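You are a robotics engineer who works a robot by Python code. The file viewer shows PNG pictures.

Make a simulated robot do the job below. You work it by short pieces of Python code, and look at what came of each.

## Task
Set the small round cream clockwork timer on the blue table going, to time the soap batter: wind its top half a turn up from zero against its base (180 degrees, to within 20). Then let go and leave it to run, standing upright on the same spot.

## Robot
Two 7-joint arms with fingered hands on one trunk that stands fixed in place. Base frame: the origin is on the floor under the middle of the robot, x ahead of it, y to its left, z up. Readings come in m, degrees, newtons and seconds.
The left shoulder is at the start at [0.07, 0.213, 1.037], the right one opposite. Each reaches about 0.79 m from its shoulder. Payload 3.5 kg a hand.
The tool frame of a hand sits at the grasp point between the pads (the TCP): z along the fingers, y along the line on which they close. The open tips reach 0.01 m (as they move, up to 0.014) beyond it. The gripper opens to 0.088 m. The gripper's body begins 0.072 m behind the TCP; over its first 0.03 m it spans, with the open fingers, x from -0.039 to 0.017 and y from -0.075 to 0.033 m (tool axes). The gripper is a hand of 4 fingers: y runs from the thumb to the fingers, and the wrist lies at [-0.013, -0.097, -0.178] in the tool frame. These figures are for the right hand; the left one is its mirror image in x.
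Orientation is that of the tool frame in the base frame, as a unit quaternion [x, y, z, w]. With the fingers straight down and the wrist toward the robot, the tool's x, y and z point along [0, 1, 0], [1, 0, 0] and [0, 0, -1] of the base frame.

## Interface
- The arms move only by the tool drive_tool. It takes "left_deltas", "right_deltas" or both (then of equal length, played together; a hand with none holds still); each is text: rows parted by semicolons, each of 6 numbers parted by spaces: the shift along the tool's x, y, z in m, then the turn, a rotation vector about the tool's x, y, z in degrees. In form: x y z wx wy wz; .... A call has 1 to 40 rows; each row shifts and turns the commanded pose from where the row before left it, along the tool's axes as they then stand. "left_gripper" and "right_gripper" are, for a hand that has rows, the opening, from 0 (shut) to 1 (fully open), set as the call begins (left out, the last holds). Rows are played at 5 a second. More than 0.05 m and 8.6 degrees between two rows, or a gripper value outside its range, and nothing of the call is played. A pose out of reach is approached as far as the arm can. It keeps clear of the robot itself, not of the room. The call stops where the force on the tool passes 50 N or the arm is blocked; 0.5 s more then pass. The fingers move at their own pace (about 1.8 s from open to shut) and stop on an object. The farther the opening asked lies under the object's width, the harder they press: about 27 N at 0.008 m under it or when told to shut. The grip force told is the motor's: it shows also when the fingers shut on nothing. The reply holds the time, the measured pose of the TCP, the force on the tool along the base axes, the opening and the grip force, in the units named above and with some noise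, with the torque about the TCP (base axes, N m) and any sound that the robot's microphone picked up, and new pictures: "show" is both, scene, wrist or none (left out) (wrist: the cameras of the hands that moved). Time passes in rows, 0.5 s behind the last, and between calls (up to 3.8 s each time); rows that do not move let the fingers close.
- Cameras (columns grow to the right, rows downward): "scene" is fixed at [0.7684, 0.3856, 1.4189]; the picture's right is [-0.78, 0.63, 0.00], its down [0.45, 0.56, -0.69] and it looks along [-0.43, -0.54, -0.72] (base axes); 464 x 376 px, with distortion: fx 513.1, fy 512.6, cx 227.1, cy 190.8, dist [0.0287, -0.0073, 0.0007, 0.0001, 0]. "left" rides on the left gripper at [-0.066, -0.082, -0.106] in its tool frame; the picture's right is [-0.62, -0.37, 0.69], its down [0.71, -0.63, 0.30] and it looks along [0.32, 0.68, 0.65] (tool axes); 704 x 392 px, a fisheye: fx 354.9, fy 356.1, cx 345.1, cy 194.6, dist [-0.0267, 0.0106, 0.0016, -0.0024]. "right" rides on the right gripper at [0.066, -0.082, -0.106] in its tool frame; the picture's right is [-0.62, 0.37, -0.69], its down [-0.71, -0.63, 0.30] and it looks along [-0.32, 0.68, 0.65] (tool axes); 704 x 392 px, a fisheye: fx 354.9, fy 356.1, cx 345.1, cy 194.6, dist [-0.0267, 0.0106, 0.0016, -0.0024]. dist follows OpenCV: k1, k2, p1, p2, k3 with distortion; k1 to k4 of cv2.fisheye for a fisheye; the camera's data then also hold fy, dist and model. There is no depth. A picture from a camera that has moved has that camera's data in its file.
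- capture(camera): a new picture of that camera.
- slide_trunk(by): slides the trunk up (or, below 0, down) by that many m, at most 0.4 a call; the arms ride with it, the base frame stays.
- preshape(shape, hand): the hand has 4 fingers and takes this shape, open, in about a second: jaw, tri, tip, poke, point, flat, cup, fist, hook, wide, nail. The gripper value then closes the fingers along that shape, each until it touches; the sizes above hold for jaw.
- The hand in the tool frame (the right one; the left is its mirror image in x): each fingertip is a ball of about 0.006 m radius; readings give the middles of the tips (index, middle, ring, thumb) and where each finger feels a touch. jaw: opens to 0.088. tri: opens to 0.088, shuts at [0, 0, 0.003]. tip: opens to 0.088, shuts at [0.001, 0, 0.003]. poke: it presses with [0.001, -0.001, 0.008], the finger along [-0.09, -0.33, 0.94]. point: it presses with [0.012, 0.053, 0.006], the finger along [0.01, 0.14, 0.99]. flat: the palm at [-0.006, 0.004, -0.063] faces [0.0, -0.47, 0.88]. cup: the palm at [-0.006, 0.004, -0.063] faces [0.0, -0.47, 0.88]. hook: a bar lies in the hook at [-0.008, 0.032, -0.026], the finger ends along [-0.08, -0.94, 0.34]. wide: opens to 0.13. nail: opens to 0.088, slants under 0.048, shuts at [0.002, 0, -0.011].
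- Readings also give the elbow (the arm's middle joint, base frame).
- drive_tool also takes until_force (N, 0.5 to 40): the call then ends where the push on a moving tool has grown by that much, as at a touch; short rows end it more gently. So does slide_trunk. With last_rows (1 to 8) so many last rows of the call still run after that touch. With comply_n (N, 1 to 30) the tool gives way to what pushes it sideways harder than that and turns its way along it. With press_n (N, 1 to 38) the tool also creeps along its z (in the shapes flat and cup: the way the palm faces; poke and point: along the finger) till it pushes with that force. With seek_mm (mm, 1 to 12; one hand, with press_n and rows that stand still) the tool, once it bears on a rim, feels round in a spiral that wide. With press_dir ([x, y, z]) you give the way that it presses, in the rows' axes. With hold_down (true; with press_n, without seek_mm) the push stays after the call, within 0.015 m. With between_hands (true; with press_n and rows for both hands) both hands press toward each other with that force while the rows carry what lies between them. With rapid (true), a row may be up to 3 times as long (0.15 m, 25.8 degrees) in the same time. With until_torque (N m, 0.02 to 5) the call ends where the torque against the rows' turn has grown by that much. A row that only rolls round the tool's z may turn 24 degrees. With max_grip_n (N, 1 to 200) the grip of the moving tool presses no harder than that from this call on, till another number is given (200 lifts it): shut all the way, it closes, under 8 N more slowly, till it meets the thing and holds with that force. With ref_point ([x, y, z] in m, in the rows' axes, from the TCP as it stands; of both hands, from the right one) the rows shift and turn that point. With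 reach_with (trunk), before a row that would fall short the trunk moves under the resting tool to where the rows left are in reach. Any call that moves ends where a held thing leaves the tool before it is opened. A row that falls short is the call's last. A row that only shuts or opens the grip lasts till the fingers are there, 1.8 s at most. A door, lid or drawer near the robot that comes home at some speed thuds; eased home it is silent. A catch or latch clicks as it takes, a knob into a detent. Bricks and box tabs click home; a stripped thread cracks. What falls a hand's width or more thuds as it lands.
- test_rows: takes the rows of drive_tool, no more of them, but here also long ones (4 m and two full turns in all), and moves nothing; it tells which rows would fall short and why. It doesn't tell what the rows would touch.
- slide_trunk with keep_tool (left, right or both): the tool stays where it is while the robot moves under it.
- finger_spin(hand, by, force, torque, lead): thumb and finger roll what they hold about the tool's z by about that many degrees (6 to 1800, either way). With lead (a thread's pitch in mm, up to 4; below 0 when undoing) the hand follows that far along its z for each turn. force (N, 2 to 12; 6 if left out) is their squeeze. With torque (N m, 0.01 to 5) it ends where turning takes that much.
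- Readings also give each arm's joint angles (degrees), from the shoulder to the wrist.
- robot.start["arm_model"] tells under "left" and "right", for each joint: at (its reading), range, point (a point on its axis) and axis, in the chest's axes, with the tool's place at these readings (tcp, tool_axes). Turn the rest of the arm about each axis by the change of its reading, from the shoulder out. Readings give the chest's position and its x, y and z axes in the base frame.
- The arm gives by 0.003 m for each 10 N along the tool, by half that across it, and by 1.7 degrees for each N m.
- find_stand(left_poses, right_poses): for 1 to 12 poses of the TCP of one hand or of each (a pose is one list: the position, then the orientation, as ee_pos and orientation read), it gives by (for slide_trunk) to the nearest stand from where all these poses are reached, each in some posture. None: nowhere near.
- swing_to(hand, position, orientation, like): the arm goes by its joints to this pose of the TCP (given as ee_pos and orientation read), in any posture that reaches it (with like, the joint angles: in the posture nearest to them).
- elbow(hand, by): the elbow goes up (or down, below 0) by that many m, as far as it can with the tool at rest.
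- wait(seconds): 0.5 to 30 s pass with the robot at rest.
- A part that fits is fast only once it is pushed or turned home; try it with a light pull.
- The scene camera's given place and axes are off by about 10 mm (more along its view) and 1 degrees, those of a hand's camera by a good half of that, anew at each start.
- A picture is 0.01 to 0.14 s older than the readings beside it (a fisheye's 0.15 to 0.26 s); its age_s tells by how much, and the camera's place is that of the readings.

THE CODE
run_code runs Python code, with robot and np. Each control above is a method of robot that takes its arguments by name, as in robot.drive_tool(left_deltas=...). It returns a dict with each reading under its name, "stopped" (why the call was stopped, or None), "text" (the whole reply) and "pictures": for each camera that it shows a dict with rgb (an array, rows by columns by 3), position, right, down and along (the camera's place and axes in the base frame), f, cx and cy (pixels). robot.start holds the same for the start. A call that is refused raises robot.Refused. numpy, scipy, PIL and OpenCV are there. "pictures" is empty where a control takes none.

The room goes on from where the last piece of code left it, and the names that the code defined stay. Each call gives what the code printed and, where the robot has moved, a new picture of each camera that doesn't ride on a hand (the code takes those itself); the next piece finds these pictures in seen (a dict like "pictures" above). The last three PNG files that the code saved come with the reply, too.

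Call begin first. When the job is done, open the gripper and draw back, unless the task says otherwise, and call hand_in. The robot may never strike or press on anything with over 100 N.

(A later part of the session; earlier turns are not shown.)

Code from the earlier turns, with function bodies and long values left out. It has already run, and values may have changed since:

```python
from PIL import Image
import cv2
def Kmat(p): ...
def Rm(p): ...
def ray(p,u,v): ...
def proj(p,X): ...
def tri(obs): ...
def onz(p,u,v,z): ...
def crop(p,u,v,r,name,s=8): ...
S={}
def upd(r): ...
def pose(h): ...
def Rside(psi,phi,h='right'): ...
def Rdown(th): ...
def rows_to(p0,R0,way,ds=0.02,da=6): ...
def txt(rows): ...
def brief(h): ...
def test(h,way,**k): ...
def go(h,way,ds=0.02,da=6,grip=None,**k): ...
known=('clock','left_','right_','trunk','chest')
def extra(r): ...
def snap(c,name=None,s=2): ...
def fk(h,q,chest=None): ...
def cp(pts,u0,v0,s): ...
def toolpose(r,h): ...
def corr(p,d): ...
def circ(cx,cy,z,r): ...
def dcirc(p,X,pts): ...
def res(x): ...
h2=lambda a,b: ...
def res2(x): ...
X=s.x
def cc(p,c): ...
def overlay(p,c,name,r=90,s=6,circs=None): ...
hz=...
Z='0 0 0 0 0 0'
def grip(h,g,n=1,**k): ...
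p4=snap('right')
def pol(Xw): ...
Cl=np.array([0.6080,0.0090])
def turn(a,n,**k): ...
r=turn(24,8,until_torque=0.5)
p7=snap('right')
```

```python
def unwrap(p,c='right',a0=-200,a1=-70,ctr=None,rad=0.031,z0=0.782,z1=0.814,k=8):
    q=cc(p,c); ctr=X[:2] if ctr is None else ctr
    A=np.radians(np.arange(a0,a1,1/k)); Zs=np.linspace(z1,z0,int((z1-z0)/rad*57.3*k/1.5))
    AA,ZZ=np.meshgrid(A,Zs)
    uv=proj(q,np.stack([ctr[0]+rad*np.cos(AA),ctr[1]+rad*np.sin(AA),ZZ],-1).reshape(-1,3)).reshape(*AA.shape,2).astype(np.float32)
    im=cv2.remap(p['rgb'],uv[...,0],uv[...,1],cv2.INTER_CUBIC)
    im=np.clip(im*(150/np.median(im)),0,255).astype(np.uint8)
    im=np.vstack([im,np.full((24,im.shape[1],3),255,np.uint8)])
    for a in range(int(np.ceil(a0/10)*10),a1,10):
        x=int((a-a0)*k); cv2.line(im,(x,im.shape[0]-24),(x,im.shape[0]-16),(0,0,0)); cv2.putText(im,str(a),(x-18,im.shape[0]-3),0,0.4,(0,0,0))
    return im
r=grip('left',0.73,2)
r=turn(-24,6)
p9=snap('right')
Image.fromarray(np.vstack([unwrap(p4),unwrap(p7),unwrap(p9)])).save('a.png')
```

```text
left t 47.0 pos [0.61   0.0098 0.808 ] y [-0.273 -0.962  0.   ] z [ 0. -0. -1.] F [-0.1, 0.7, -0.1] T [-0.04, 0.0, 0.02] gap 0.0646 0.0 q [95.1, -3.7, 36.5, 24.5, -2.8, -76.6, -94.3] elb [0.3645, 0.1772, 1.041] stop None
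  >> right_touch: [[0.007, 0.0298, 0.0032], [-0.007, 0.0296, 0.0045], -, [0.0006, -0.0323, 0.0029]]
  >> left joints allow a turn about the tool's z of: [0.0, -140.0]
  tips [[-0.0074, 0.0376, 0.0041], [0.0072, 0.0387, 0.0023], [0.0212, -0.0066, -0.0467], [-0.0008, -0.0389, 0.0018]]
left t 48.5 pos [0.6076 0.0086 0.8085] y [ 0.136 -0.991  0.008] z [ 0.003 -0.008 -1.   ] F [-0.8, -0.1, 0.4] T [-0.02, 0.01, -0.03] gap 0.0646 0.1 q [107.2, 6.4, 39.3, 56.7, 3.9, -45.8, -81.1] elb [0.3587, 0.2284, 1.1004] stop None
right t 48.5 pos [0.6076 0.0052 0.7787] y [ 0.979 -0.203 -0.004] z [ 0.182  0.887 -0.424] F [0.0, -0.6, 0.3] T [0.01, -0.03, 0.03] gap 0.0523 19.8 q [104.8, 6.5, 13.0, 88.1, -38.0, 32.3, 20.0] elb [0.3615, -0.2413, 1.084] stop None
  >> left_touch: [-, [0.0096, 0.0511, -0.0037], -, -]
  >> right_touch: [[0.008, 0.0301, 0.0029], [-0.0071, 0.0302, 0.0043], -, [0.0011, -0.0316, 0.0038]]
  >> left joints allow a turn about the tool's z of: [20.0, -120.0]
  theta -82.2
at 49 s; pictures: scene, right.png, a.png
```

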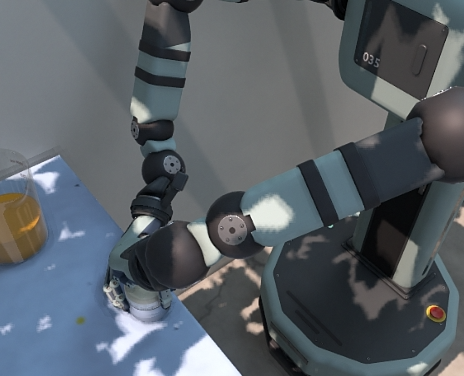

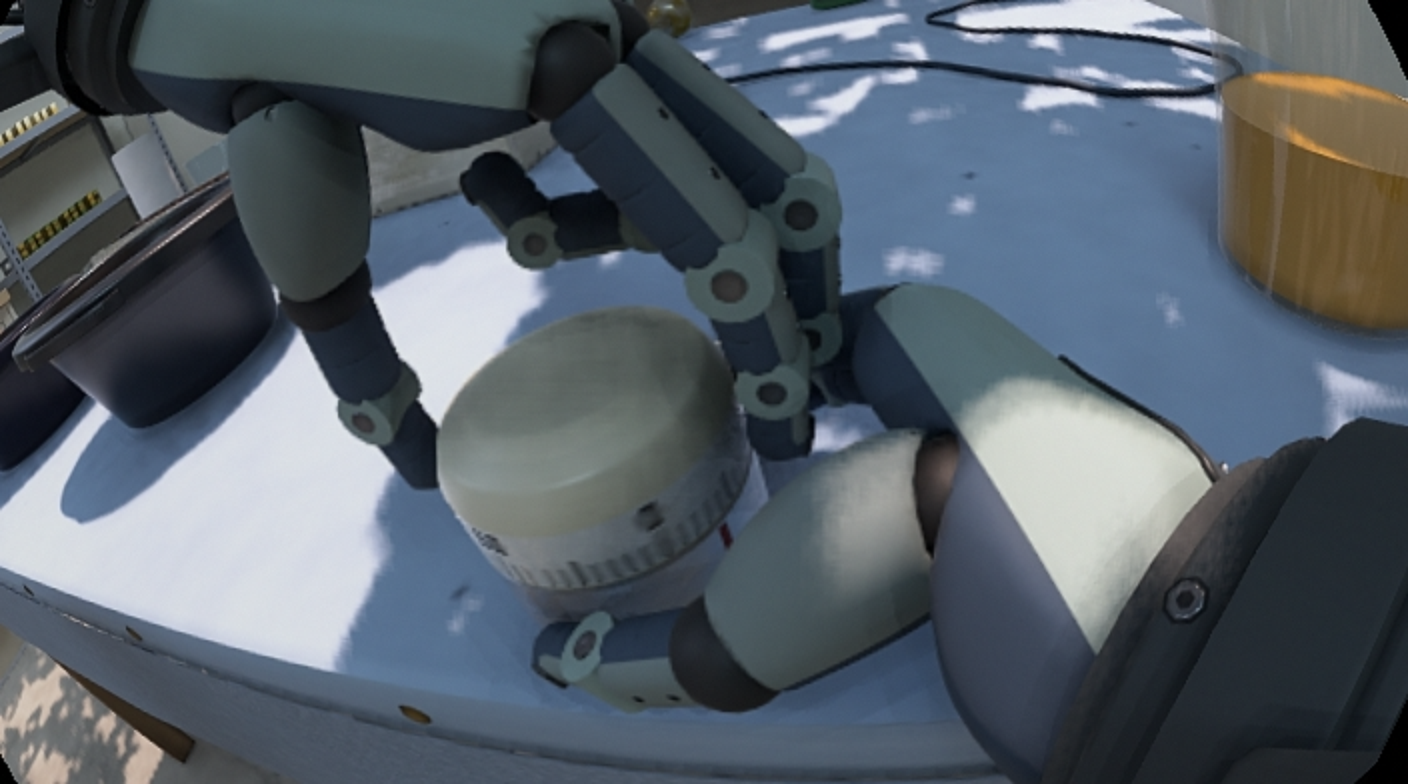

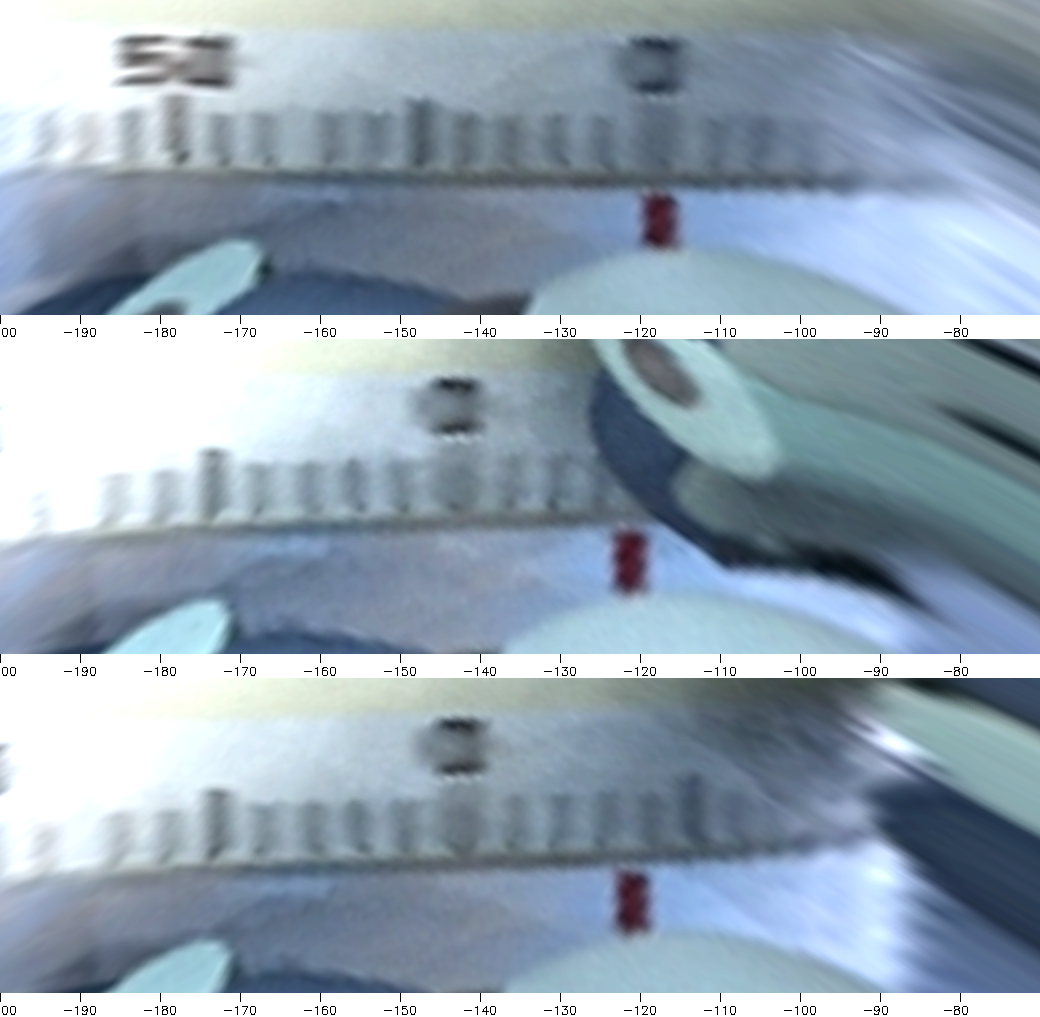

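```python
def short(r,tag):
    y=pose('left')[1].as_matrix()[:,1]
    print(tag,'t',S['clock'],'th %.1f'%np.degrees(np.arctan2(y[1],y[0])),S['left_ee_pos'],'F',S['left_force'],'T',S['left_torque'][2],S['right_torque'][2],'gap',S['left_finger_gap'],S['right_finger_gap'],'stop',S['stopped'])
    for l in r['text'].split('\n'):
        if (not l.startswith(known) or 'left_touch' in l) and 'joints allow' not in l: print('     >>',l)
def drv(rows,**k): return upd(robot.drive_tool(left_deltas=';'.join(rows),**k))
def rz(a,n): return ['0 0 0 0 0 %.4f'%(a/n)]*n
def stroke(a=23,back=None):
    r=drv([Z]*3,left_gripper=0.4,max_grip_n=15); short(r,'grip')
    r=drv(rz(a,8),until_torque=0.5); short(r,'wind')
    if S['stopped']: return False
    r=drv([Z]*2,left_gripper=0.72); short(r,'open')
    back=a if back is None else back
    if back:
        r=drv(rz(-back,6)); short(r,'back')
    return not S['stopped']
def view():
    p=snap('right'); q=dict(p4); q['rgb']=p['rgb']; return q
def unw(q,**k):
    im=unwrap(q,**k); return im
r=drv(['0 -0.0005 -0.0005 0 0 2'],left_gripper=0.72); short(r,'shift')
V=[]
for i in range(3):
    ok=stroke(); V.append(view())
    if not ok: break
Image.fromarray(np.vstack([unw(v) for v in V])).save('a.png')
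```

```text
shift t 49.2 th -84.0 [0.61, 0.0104, 0.8085] F [-0.1, 0.2, 0.3] T 0.0 0.01 gap 0.0642 0.0523 stop None
grip t 50.7 th -84.0 [0.6099, 0.0105, 0.8083] F [0.4, 0.5, -0.4] T 0.0 0.03 gap 0.055 0.0523 stop None
     >> left_touch: [[-0.0069, 0.0316, 0.0043], [0.007, 0.031, 0.0021], -, [0.0001, -0.0303, 0.003]]
wind t 52.9 th -107.2 [0.6112, 0.0093, 0.8096] F [-0.7, 0.4, -0.1] T 0.02 -0.04 gap 0.055 0.0523 stop None
     >> left_touch: [[-0.0071, 0.0317, 0.0043], [0.0068, 0.0314, 0.0031], -, [-0.0012, -0.0287, 0.0025]]
open t 54.6 th -107.2 [0.6113, 0.0094, 0.8097] F [0.4, 0.2, 0.2] T 0.04 0.0 gap 0.0637 0.0523 stop None
back t 56.2 th -84.0 [0.6084, 0.0094, 0.8075] F [-0.7, 0.4, 0.4] T -0.02 0.01 gap 0.0636 0.0523 stop None
grip t 57.7 th -84.2 [0.6066, 0.0092, 0.8086] F [-0.8, 0.1, 0.9] T 0.0 -0.02 gap 0.0539 0.0523 stop None
     >> left_touch: [[-0.0069, 0.0296, 0.0032], [0.0072, 0.0317, 0.0035], -, [-0.0004, -0.0302, 0.0029]]
wind t 59.8 th -107.0 [0.6098, 0.0085, 0.8088] F [-3.4, -0.2, 0.1] T 0.04 -0.04 gap 0.0535 0.0528 stop None
     >> left_touch: [[-0.0066, 0.0299, 0.0043], [0.0069, 0.0315, 0.0032], -, [0.0004, -0.0304, 0.0022]]
open t 61.4 th -106.9 [0.6105, 0.0079, 0.8104] F [0.5, 0.1, -0.3] T -0.01 -0.02 gap 0.0635 0.0528 stop None
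back t 63.1 th -84.4 [0.6086, 0.008, 0.8107] F [-0.7, 0.2, 0.8] T 0.0 0.02 gap 0.0633 0.0528 stop None
grip t 64.6 th -84.4 [0.6084, 0.008, 0.8106] F [0.1, 2.0, -0.8] T 0.01 -0.02 gap 0.0545 0.0528 stop None
     >> left_touch: [[-0.0074, 0.0306, 0.0044], [0.0068, 0.0313, 0.0031], -, [0.0001, -0.0303, 0.0035]]
wind t 66.9 th -107.5 [0.6107, 0.0078, 0.8089] F [-3.8, 1.0, 0.6] T 0.04 -0.05 gap 0.0534 0.0528 stop None
     >> left_touch: [[-0.0072, 0.0313, 0.0027], [0.0062, 0.0303, 0.0023], -, [-0.0006, -0.0298, 0.0031]]
open t 68.7 th -107.4 [0.6123, 0.0084, 0.8086] F [0.0, 0.4, 0.1] T -0.01 0.03 gap 0.0635 0.0529 stop None
back t 70.4 th -84.3 [0.6088, 0.0102, 0.8082] F [0.1, 0.2, 0.3] T -0.01 0.03 gap 0.0635 0.0529 stop None
at 70 s; pictures: scene, right.png, a.png
```

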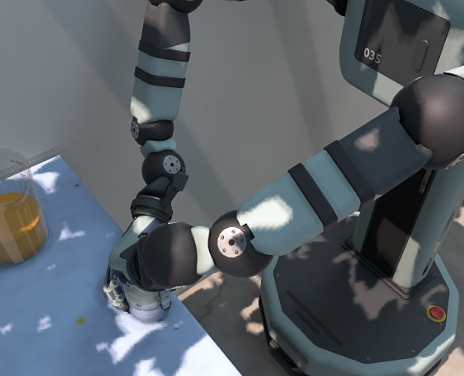

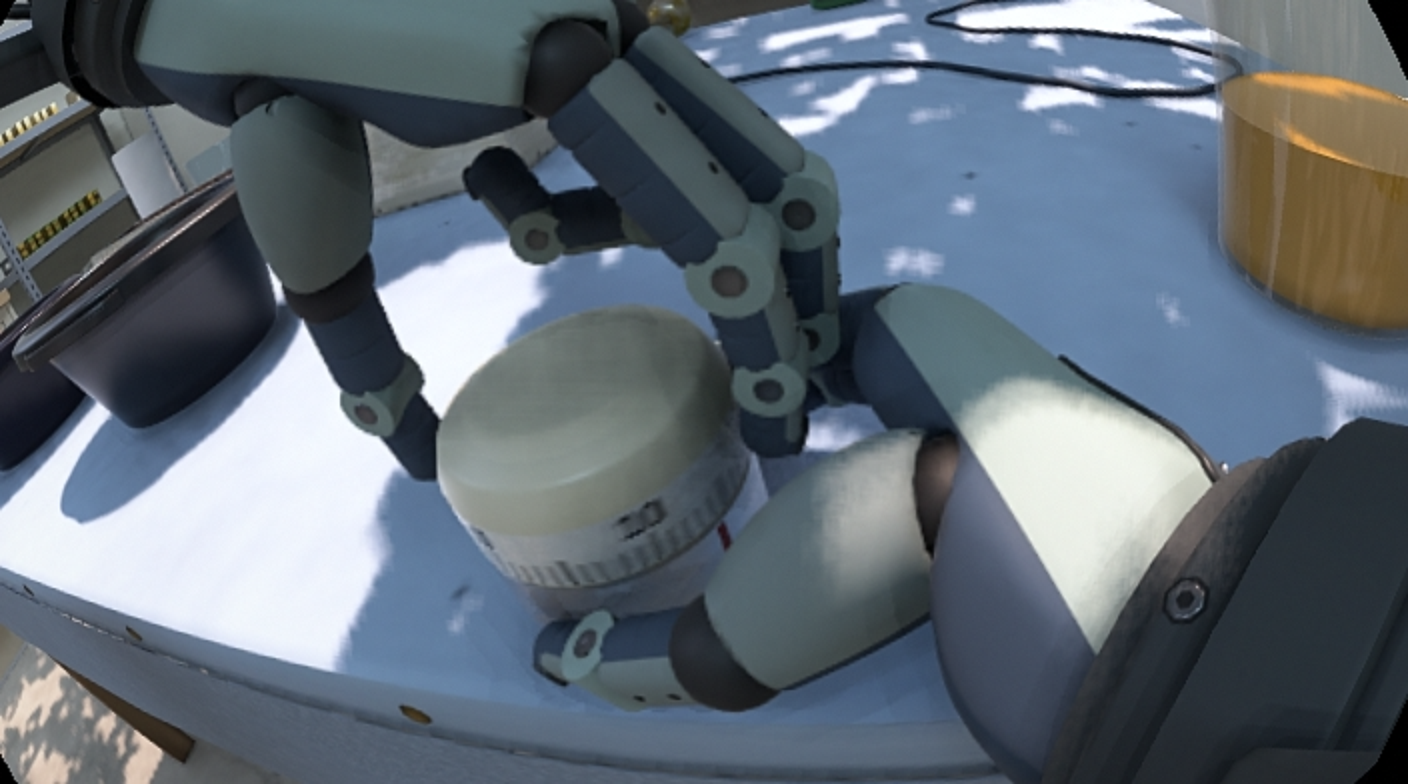

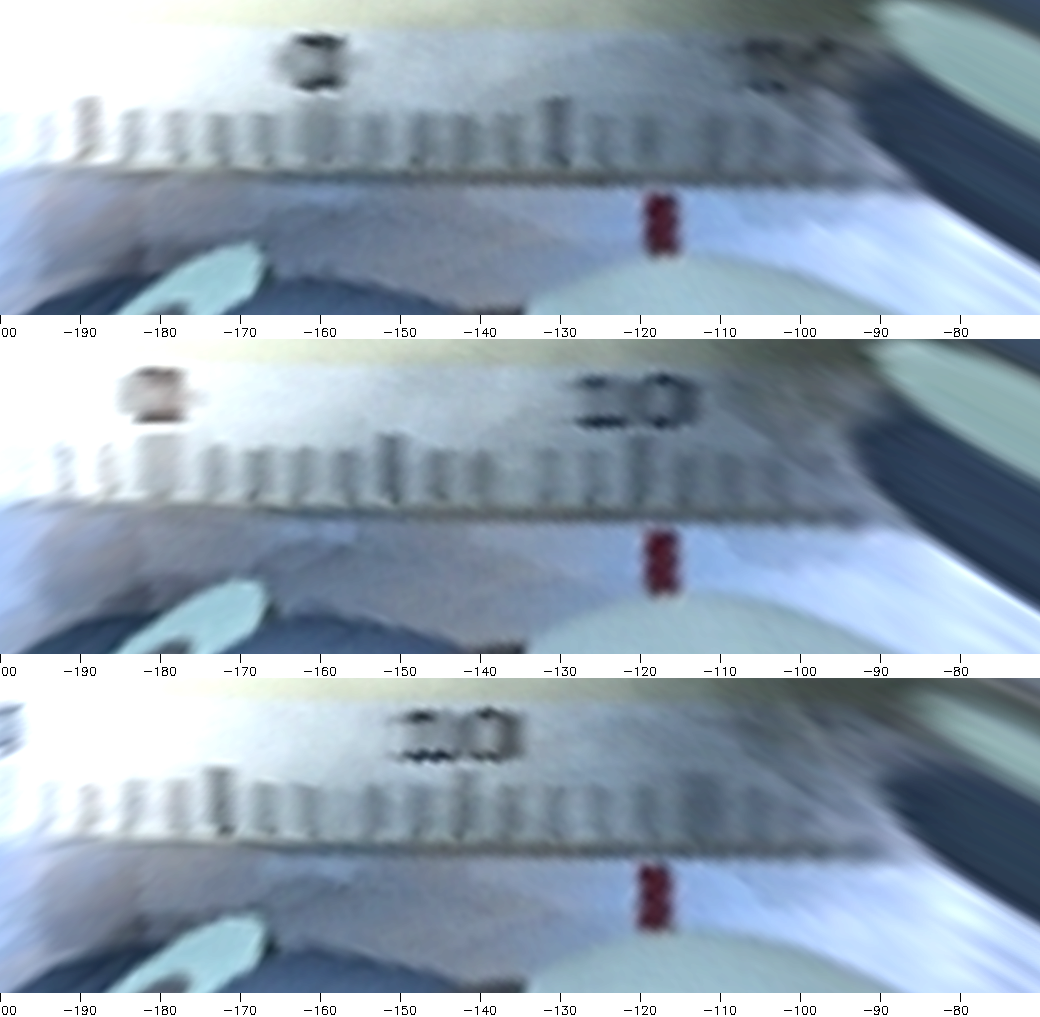

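```python
def rz(a,n): return ['%.5f 0 0 0 0 %.4f'%(-0.002*a/23/n,a/n)]*n
V=[]
for i in range(4):
    ok=stroke(); V.append(view())
    if not ok: break
Image.fromarray(np.vstack([unw(v) for v in V])).save('a.png')
```

```text
grip t 71.9 th -84.4 [0.6092, 0.01, 0.8086] F [0.0, -0.6, 0.5] T -0.01 0.02 gap 0.0526 0.0529 stop None
     >> left_touch: [[-0.0067, 0.0297, 0.0029], [0.0062, 0.0301, 0.003], -, [0.0005, -0.0313, 0.0021]]
wind t 73.9 th -107.2 [0.6087, 0.0093, 0.8094] F [1.2, -1.6, 0.1] T 0.0 -0.05 gap 0.053 0.0519 stop None
     >> left_touch: [[-0.0076, 0.0302, 0.0033], [0.0059, 0.0289, 0.0037], -, [-0.0014, -0.0311, 0.0032]]
open t 75.6 th -107.2 [0.6085, 0.0096, 0.8092] F [0.4, -0.4, 0.6] T -0.01 0.03 gap 0.0632 0.0519 stop None
back t 77.3 th -84.2 [0.6078, 0.0102, 0.81] F [-0.5, 0.3, -0.5] T 0.01 -0.01 gap 0.0632 0.0519 stop None
grip t 79.0 th -84.3 [0.6091, 0.0098, 0.8098] F [0.1, -0.5, 0.1] T 0.02 -0.01 gap 0.0529 0.0519 stop None
     >> left_touch: [[-0.0081, 0.0307, 0.0029], [0.0065, 0.0295, 0.0036], -, [0.0001, -0.031, 0.0023]]
wind t 81.1 th -107.6 [0.6091, 0.0093, 0.8093] F [1.1, -1.2, 1.9] T 0.01 -0.08 gap 0.0522 0.0519 stop None
     >> left_touch: [[-0.0083, 0.0299, 0.0039], [0.0068, 0.03, 0.0028], -, [-0.0006, -0.031, 0.001]]
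open t 82.8 th -107.5 [0.6087, 0.0078, 0.8088] F [-0.4, -1.0, -0.2] T 0.03 -0.02 gap 0.062 0.0519 stop None
back t 84.5 th -84.3 [0.6091, 0.0077, 0.8091] F [-0.4, 0.4, 0.5] T -0.04 0.04 gap 0.0619 0.0519 stop None
     >> left_touch: [-, [0.0098, 0.051, -0.0033], -, -]
grip t 86.2 th -84.5 [0.6092, 0.0077, 0.8089] F [0.9, 0.0, -0.1] T 0.0 -0.02 gap 0.0527 0.0519 stop None
     >> left_touch: [[-0.007, 0.029, 0.0022], [0.0074, 0.0292, 0.0027], -, [-0.0004, -0.0311, 0.0022]]
wind t 88.8 th -107.5 [0.6092, 0.0078, 0.8089] F [0.5, -1.1, 0.0] T 0.01 0.03 gap 0.0524 0.0519 stop None
     >> left_touch: [[-0.0076, 0.0299, 0.0027], [0.0074, 0.0288, 0.0031], -, [-0.0012, -0.031, 0.0023]]
open t 90.5 th -107.5 [0.6092, 0.0078, 0.8088] F [0.9, 0.5, -0.6] T 0.01 0.01 gap 0.0612 0.0519 stop None
back t 92.0 th -84.4 [0.609, 0.0095, 0.8102] F [-1.0, -0.2, 0.5] T -0.01 -0.05 gap 0.0613 0.0521 stop None
     >> left_touch: [-, [0.0105, 0.0502, -0.0042], -, -]
grip t 93.7 th -84.5 [0.6098, 0.0098, 0.8101] F [-1.6, 0.9, -0.3] T -0.02 0.02 gap 0.0537 0.0525 stop None
     >> left_touch: [[-0.0073, 0.0296, 0.003], [0.0073, 0.0301, 0.0028], -, [0.0005, -0.0308, 0.0033]]
wind t 95.8 th -107.4 [0.6107, 0.0085, 0.8093] F [-0.3, 0.4, -0.5] T 0.0 -0.01 gap 0.0533 0.0524 stop None
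     >> left_touch: [[-0.0064, 0.0294, 0.0026], [0.007, 0.0299, 0.0029], -, [-0.0011, -0.031, 0.0024]]
open t 97.6 th -107.4 [0.6109, 0.0082, 0.8094] F [-0.4, -0.7, 0.8] T 0.01 0.0 gap 0.0631 0.0524 stop None
back t 99.7 th -84.7 [0.6083, 0.0107, 0.8096] F [-0.6, -0.4, 0.4] T 0.01 0.02 gap 0.0631 0.0522 stop None
     >> left_touch: [-, [0.0102, 0.0499, -0.0042], -, -]
at 100 s; pictures: scene, right.png, a.png
```

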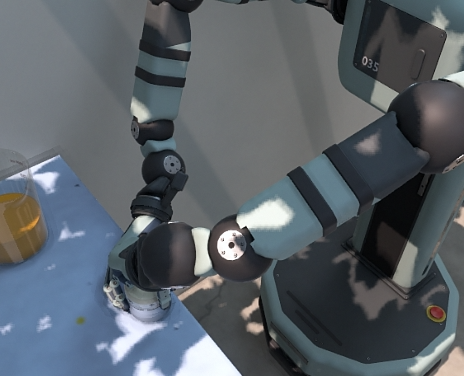

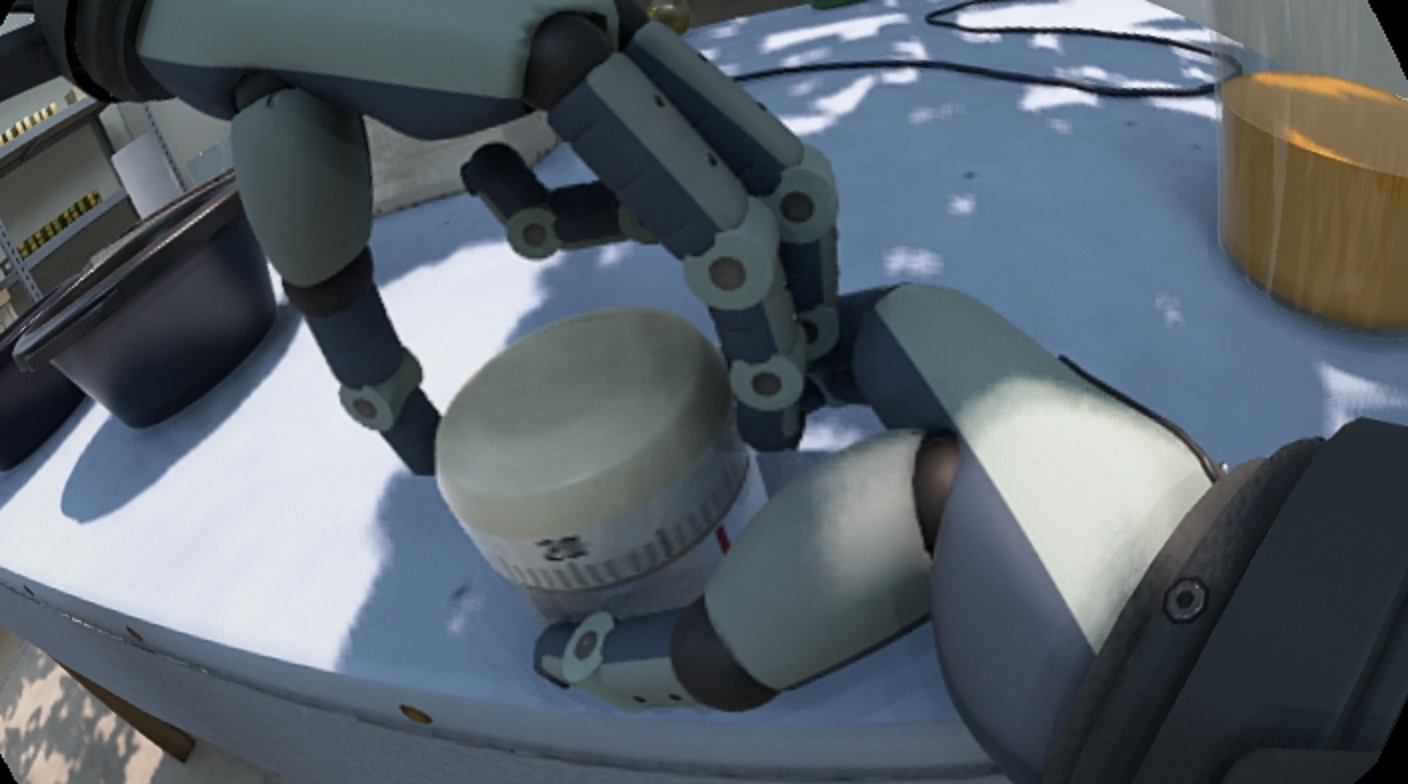

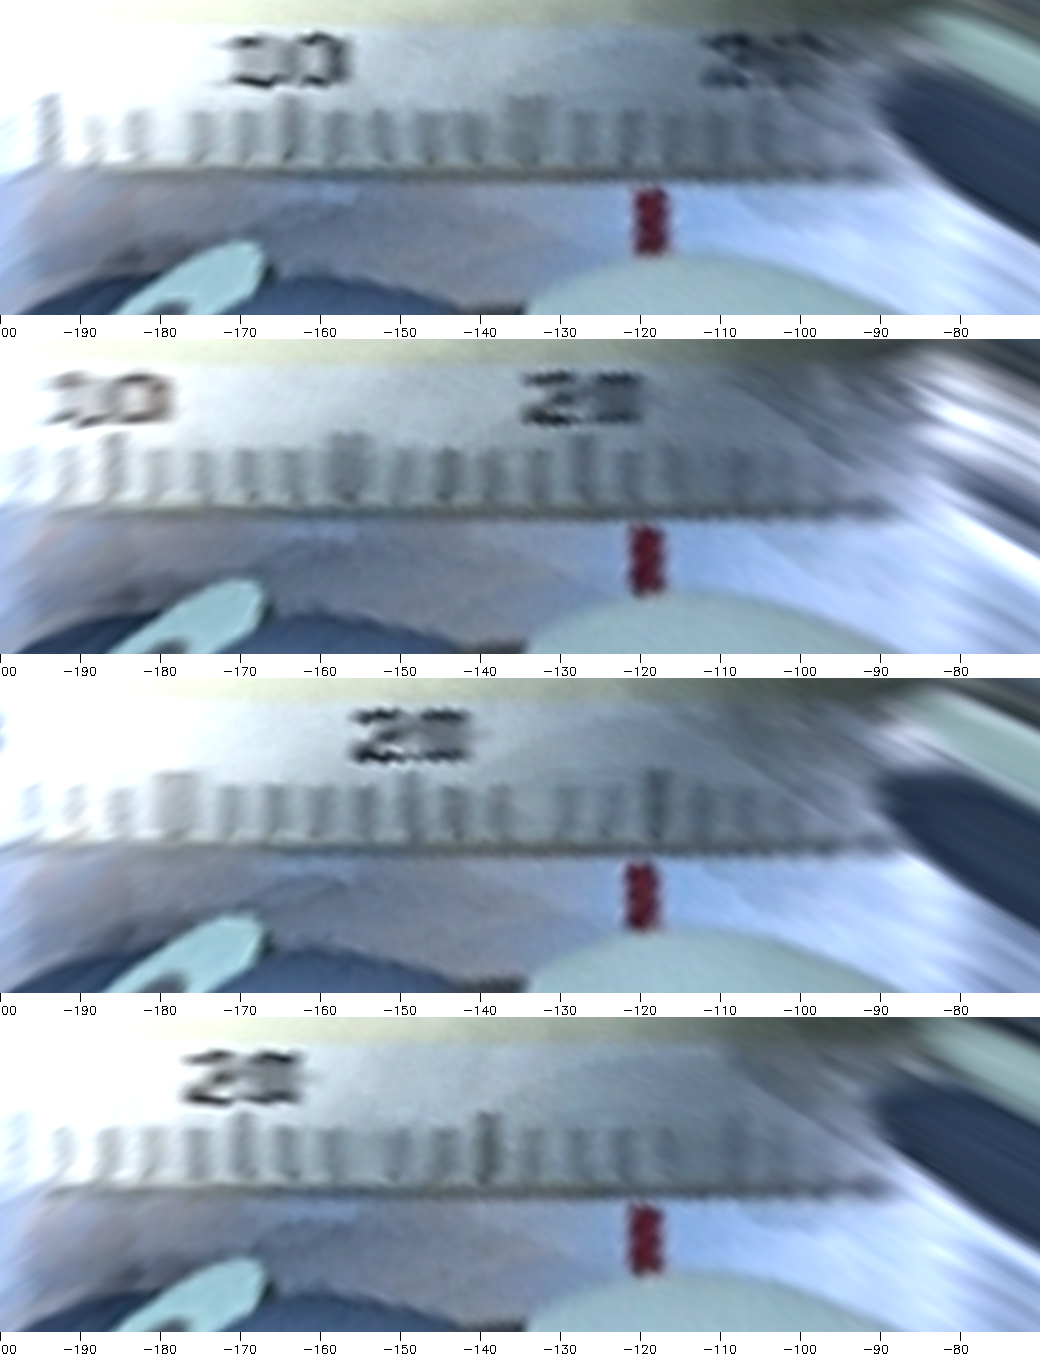

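```python
ok=stroke(14.5,back=0)
r=drv(['0 0 -0.006 0 0 0']*6,until_force=4); short(r,'up')
v1=view(); t1=S['clock']
Image.fromarray(unw(v1)).save('a.png')
```

```text
grip t 101.2 th -84.7 [0.6082, 0.0108, 0.8096] F [0.1, 0.8, -0.7] T 0.02 0.0 gap 0.0532 0.0522 stop None
     >> left_touch: [[-0.0069, 0.0304, 0.0031], [0.0066, 0.0295, 0.0027], -, [-0.0001, -0.0308, 0.0017]]
wind t 103.1 th -98.6 [0.6084, 0.009, 0.8088] F [0.2, -0.6, 2.4] T 0.0 -0.04 gap 0.0528 0.0522 stop None
     >> left_touch: [[-0.0053, 0.0296, 0.0031], [0.0076, 0.0298, 0.0028], -, [-0.0002, -0.0317, 0.0025]]
open t 104.5 th -98.6 [0.6079, 0.0094, 0.8075] F [0.3, 1.0, -0.1] T 0.03 -0.01 gap 0.0628 0.0522 stop None
up t 106.5 th -98.6 [0.6073, 0.0091, 0.8454] F [-0.1, 0.4, 0.8] T -0.03 -0.01 gap 0.0623 0.0522 stop None
at 106 s; pictures: scene, right.png, a.png
```

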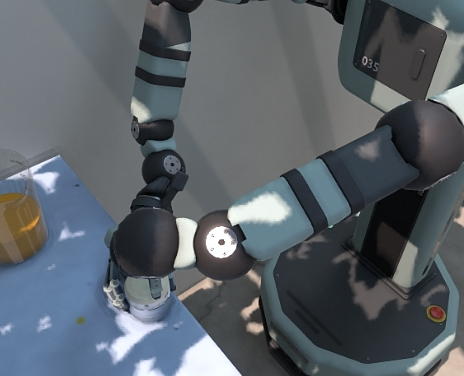

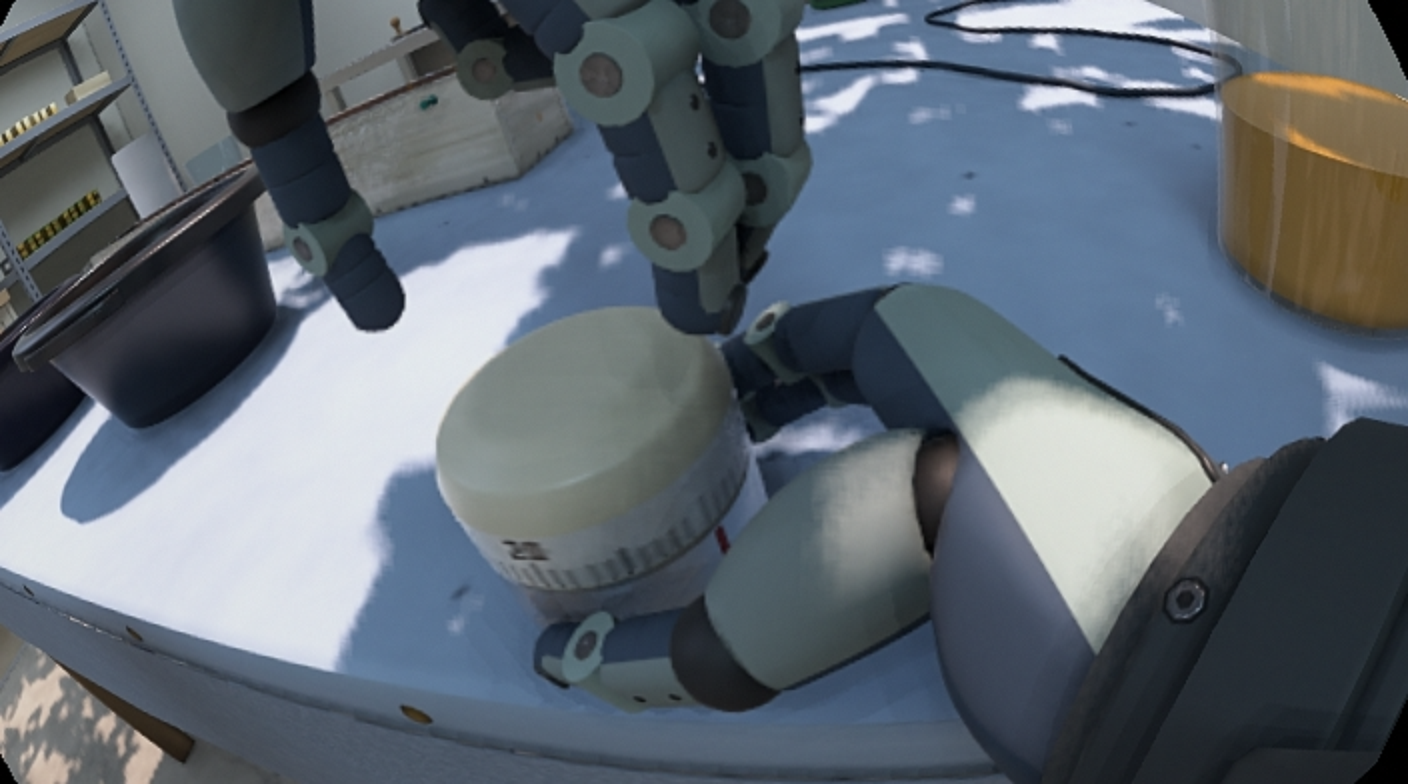

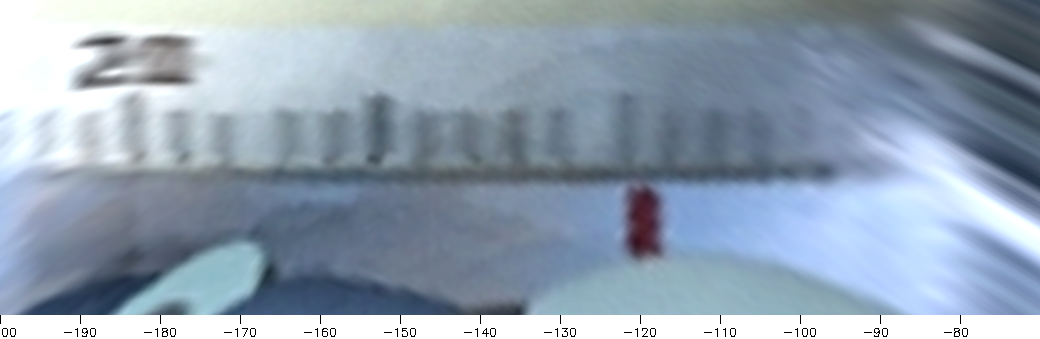

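```python
r=go('left',[([0.605,0.02,0.90],Rdown(-85)),([0.54,0.16,0.97],Rdown(-45))],ds=0.02,da=6,grip=1.0)
r=grip('right',0.72,2)
r=grip('right',1.0,3)
p,R=pose('right')
r=go('right',[(p-0.03*hz+[0,0,0.012],R)],ds=0.005,until_force=3)
r=upd(robot.wait(seconds=0.5))
pa=snap('right'); ta=S['clock']
overlay(pa,'right','b.png',100,5)
Image.fromarray(unwrap(pa)).save('a.png')
```

```text
left t 109.8 pos [0.5397 0.1586 0.9706] y [ 0.702 -0.713  0.002] z [ 0.004  0.002 -1.   ] F [0.2, 0.4, 0.7] T [-0.02, 0.01, 0.01] gap 0.0881 0.1 q [154.6, 14.0, 4.5, 99.7, -15.1, -29.2, -40.2] elb [0.2153, 0.2821, 1.2823] stop None
  >> right_touch: [[0.0069, 0.0294, 0.0032], [-0.0081, 0.0307, 0.0035], -, [0.0001, -0.031, 0.0023]]
  >> left joints allow a turn about the tool's z of: [60.0, -100.0]
right t 111.3 pos [0.6076 0.004  0.7785] y [ 0.979 -0.203 -0.006] z [ 0.182  0.888 -0.423] F [0.2, 0.7, -0.4] T [-0.03, 0.02, 0.01] gap 0.0634 0.0 q [105.0, 6.5, 13.1, 88.2, -37.8, 32.2, 20.2] elb [0.3567, -0.2386, 1.0848] stop None
  >> right joints allow a turn about the tool's z of: [140.0, -60.0]
  tips [[0.0067, 0.0392, 0.0031], [-0.0077, 0.0373, 0.0042], [-0.021, -0.0064, -0.0477], [-0.0002, -0.0392, 0.0019]]
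right t 112.7 pos [0.6076 0.004  0.7786] y [ 0.979 -0.203 -0.006] z [ 0.182  0.888 -0.423] F [0.5, -0.6, 0.6] T [-0.02, 0.01, 0.01] gap 0.0881 0.0 q [105.0, 6.5, 13.1, 88.2, -37.8, 32.2, 20.2] elb [0.3567, -0.2386, 1.0848] stop None
  >> right joints allow a turn about the tool's z of: [140.0, -60.0]
  tips [[0.0076, 0.0484, 0.0023], [-0.0079, 0.0504, 0.0034], [-0.0219, -0.0061, -0.0471], [-0.0001, -0.05, 0.0016]]
right t 114.5 pos [ 0.6012 -0.0253  0.7911] y [ 0.979 -0.203 -0.006] z [ 0.182  0.888 -0.423] F [0.5, 0.0, -0.1] T [0.02, 0.02, 0.0] gap 0.0881 0.0 q [107.9, 10.0, 10.0, 92.1, -42.0, 30.6, 17.3] elb [0.3541, -0.2618, 1.0968] stop None
  >> right joints allow a turn about the tool's z of: [150.0, -60.0]
at 115 s; pictures: scene, right.png, b.png, a.png
```

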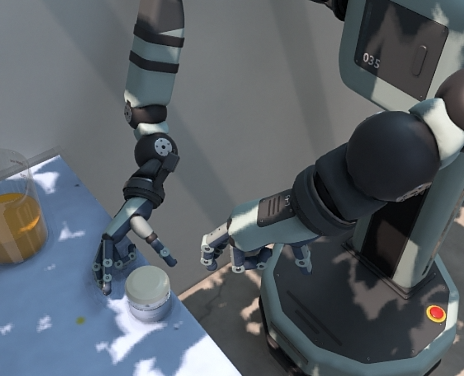

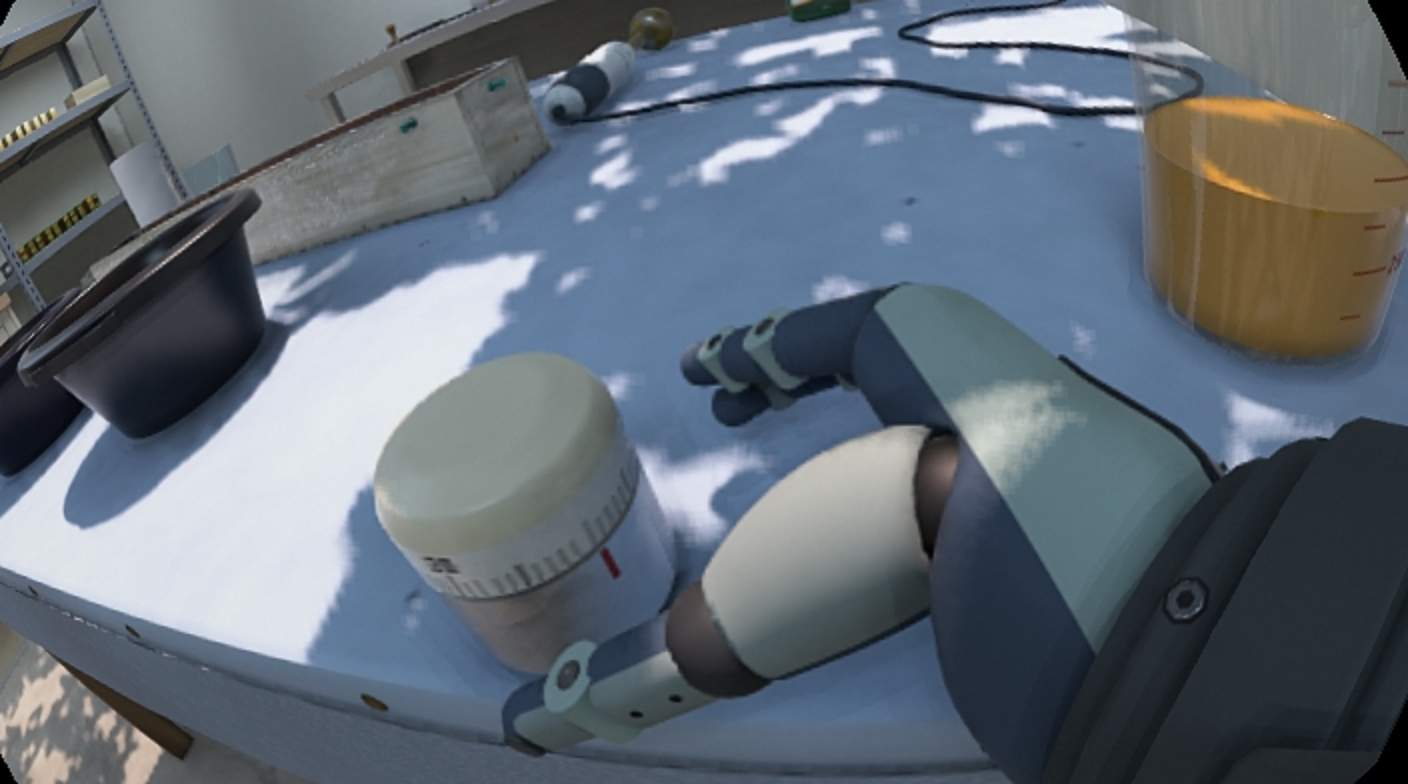

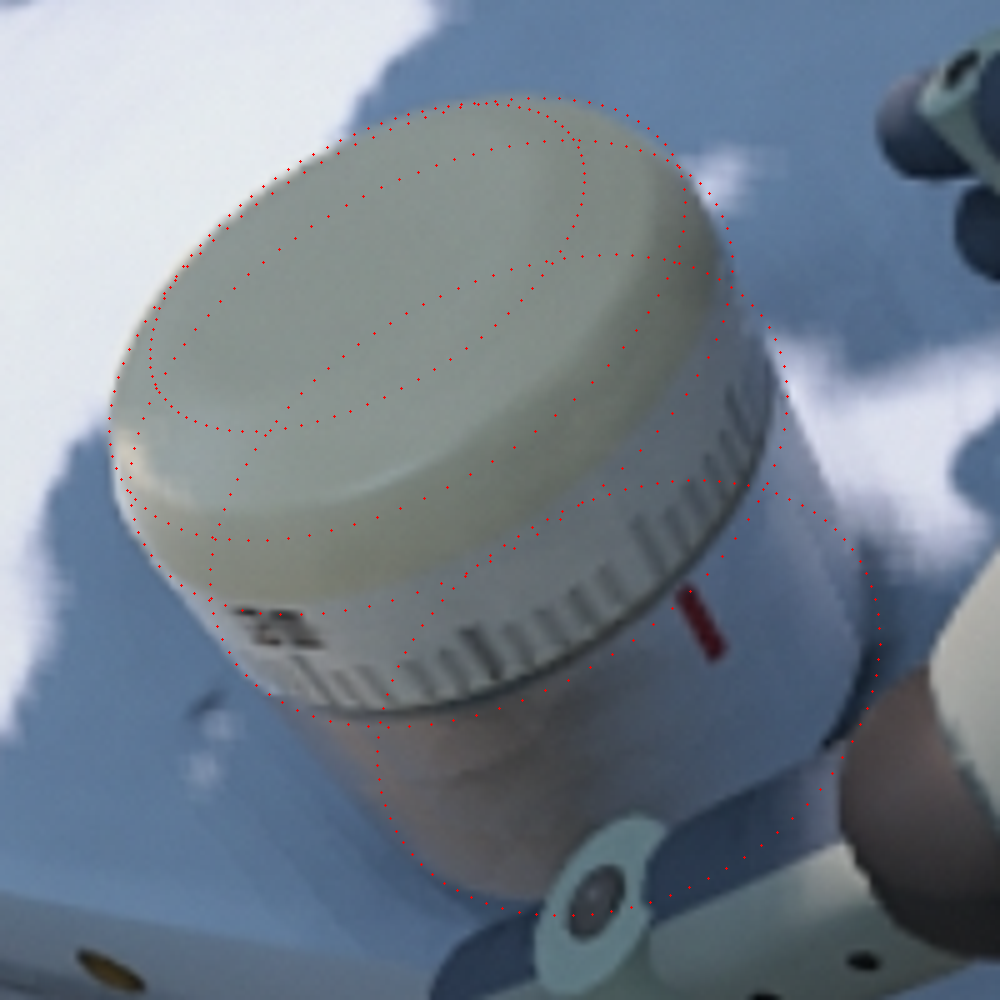

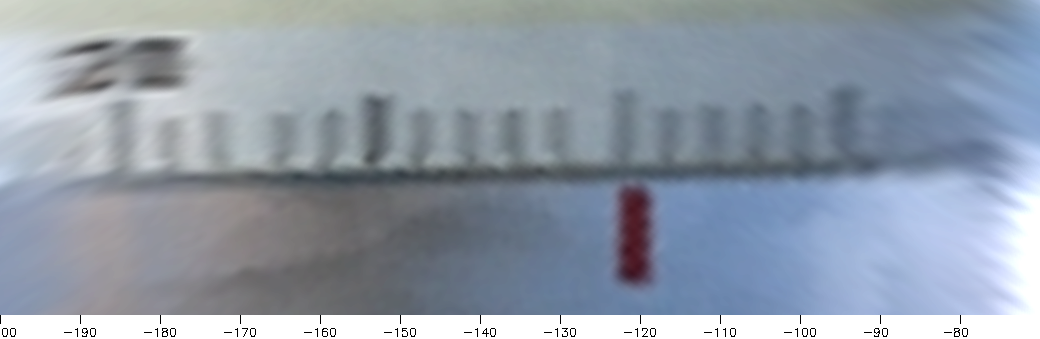

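```python
r=upd(robot.wait(seconds=10)); extra(r)
pb=snap('right'); q=dict(pa); q['rgb']=pb['rgb']
A=unwrap(pa);B=unwrap(q)
def prof(im,r0,r1): 
    g=im[r0:r1,240:800].astype(float).mean((0,2)); return g-cv2.GaussianBlur(g[None],(0,0),25)[0]
for nm,r0,r1 in [('scale',120,155),('mark',200,260)]:
    a,b=prof(A,r0,r1),prof(B,r0,r1); sh=np.arange(-20,21); c=[np.dot(a[30:-30],np.roll(b,-k)[30:-30]) for k in sh]; print(nm,'shift deg',sh[np.argmax(c)]/8,'in',S['clock']-ta,'s')
Image.fromarray(np.vstack([A,B])).save('a.png')
r=go('right',[([0.585,-0.04,0.85],Rside(70,30))],ds=0.012,da=4)
if S['right_elbow'][1]>-0.285:
    r=go('right',[([0.52,-0.07,0.90],Rside(40,45))],ds=0.012,da=4)
pc=snap('right')
```

```text
scale shift deg 1.25 in 10.0 s
mark shift deg 0.125 in 10.0 s
right t 126.8 pos [ 0.586  -0.0399  0.8493] y [ 0.939 -0.343 -0.   ] z [ 0.297  0.814 -0.499] F [0.1, -0.3, -0.3] T [-0.01, -0.01, -0.04] gap 0.0882 0.1 q [124.6, 10.2, 12.6, 109.3, -25.1, 38.4, 26.3] elb [0.3269, -0.2604, 1.1761] stop None
  >> right joints allow a turn about the tool's z of: [240.0, -110.0]
right t 129.1 pos [ 0.5194 -0.0684  0.9006] y [ 0.642 -0.767 -0.001] z [ 0.543  0.454 -0.706] F [-0.1, -0.4, 0.0] T [0.01, -0.01, -0.02] gap 0.0882 0.0 q [147.0, -7.7, 35.7, 126.8, 46.4, 24.8, 96.2] elb [0.2491, -0.1573, 1.2661] stop None
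  >> right joints allow a turn about the tool's z of: [160.0, -40.0]
at 129 s; pictures: scene, a.png, right.png
```

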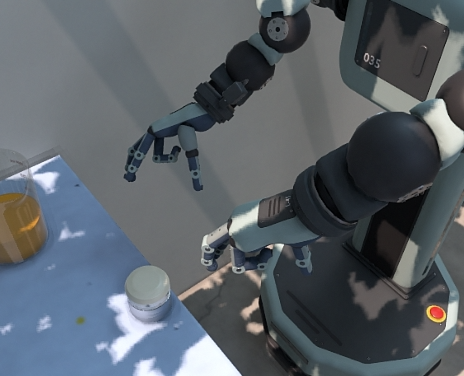

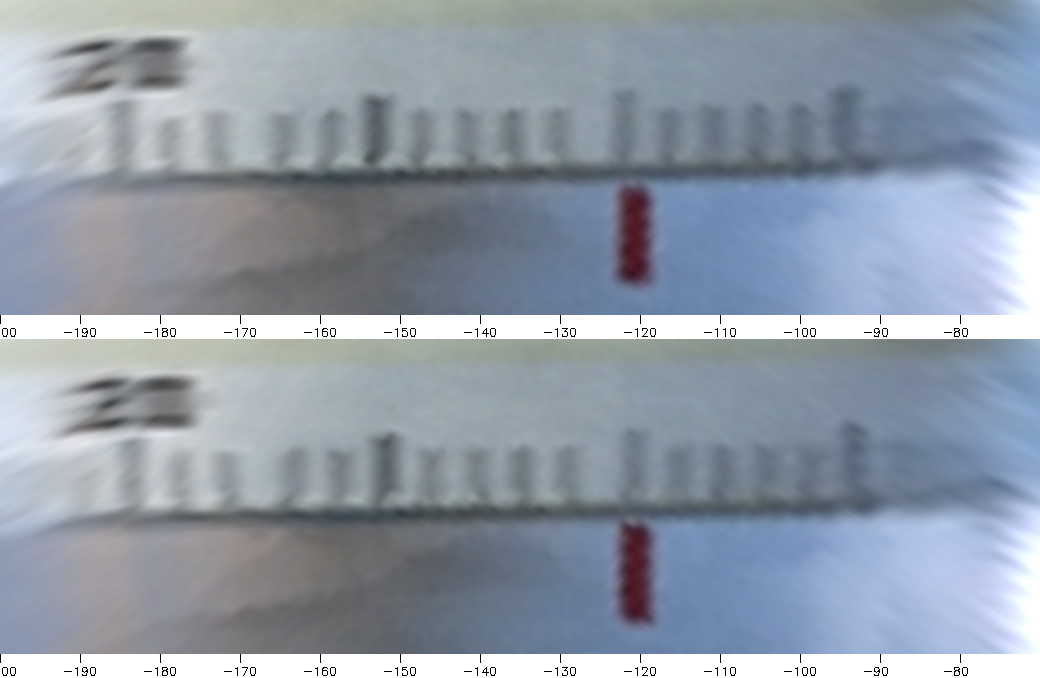

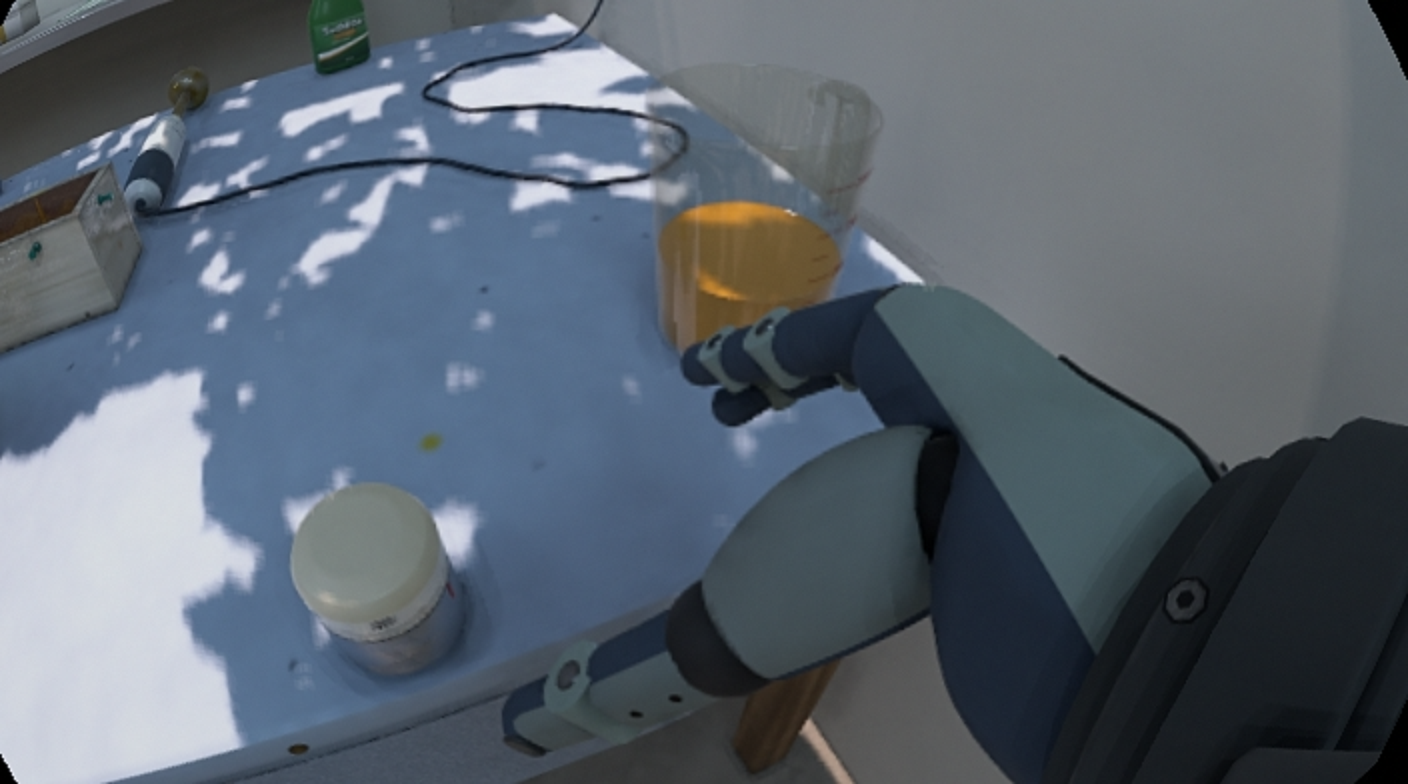

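Request:
hand_in()

```text
Handed in.
```

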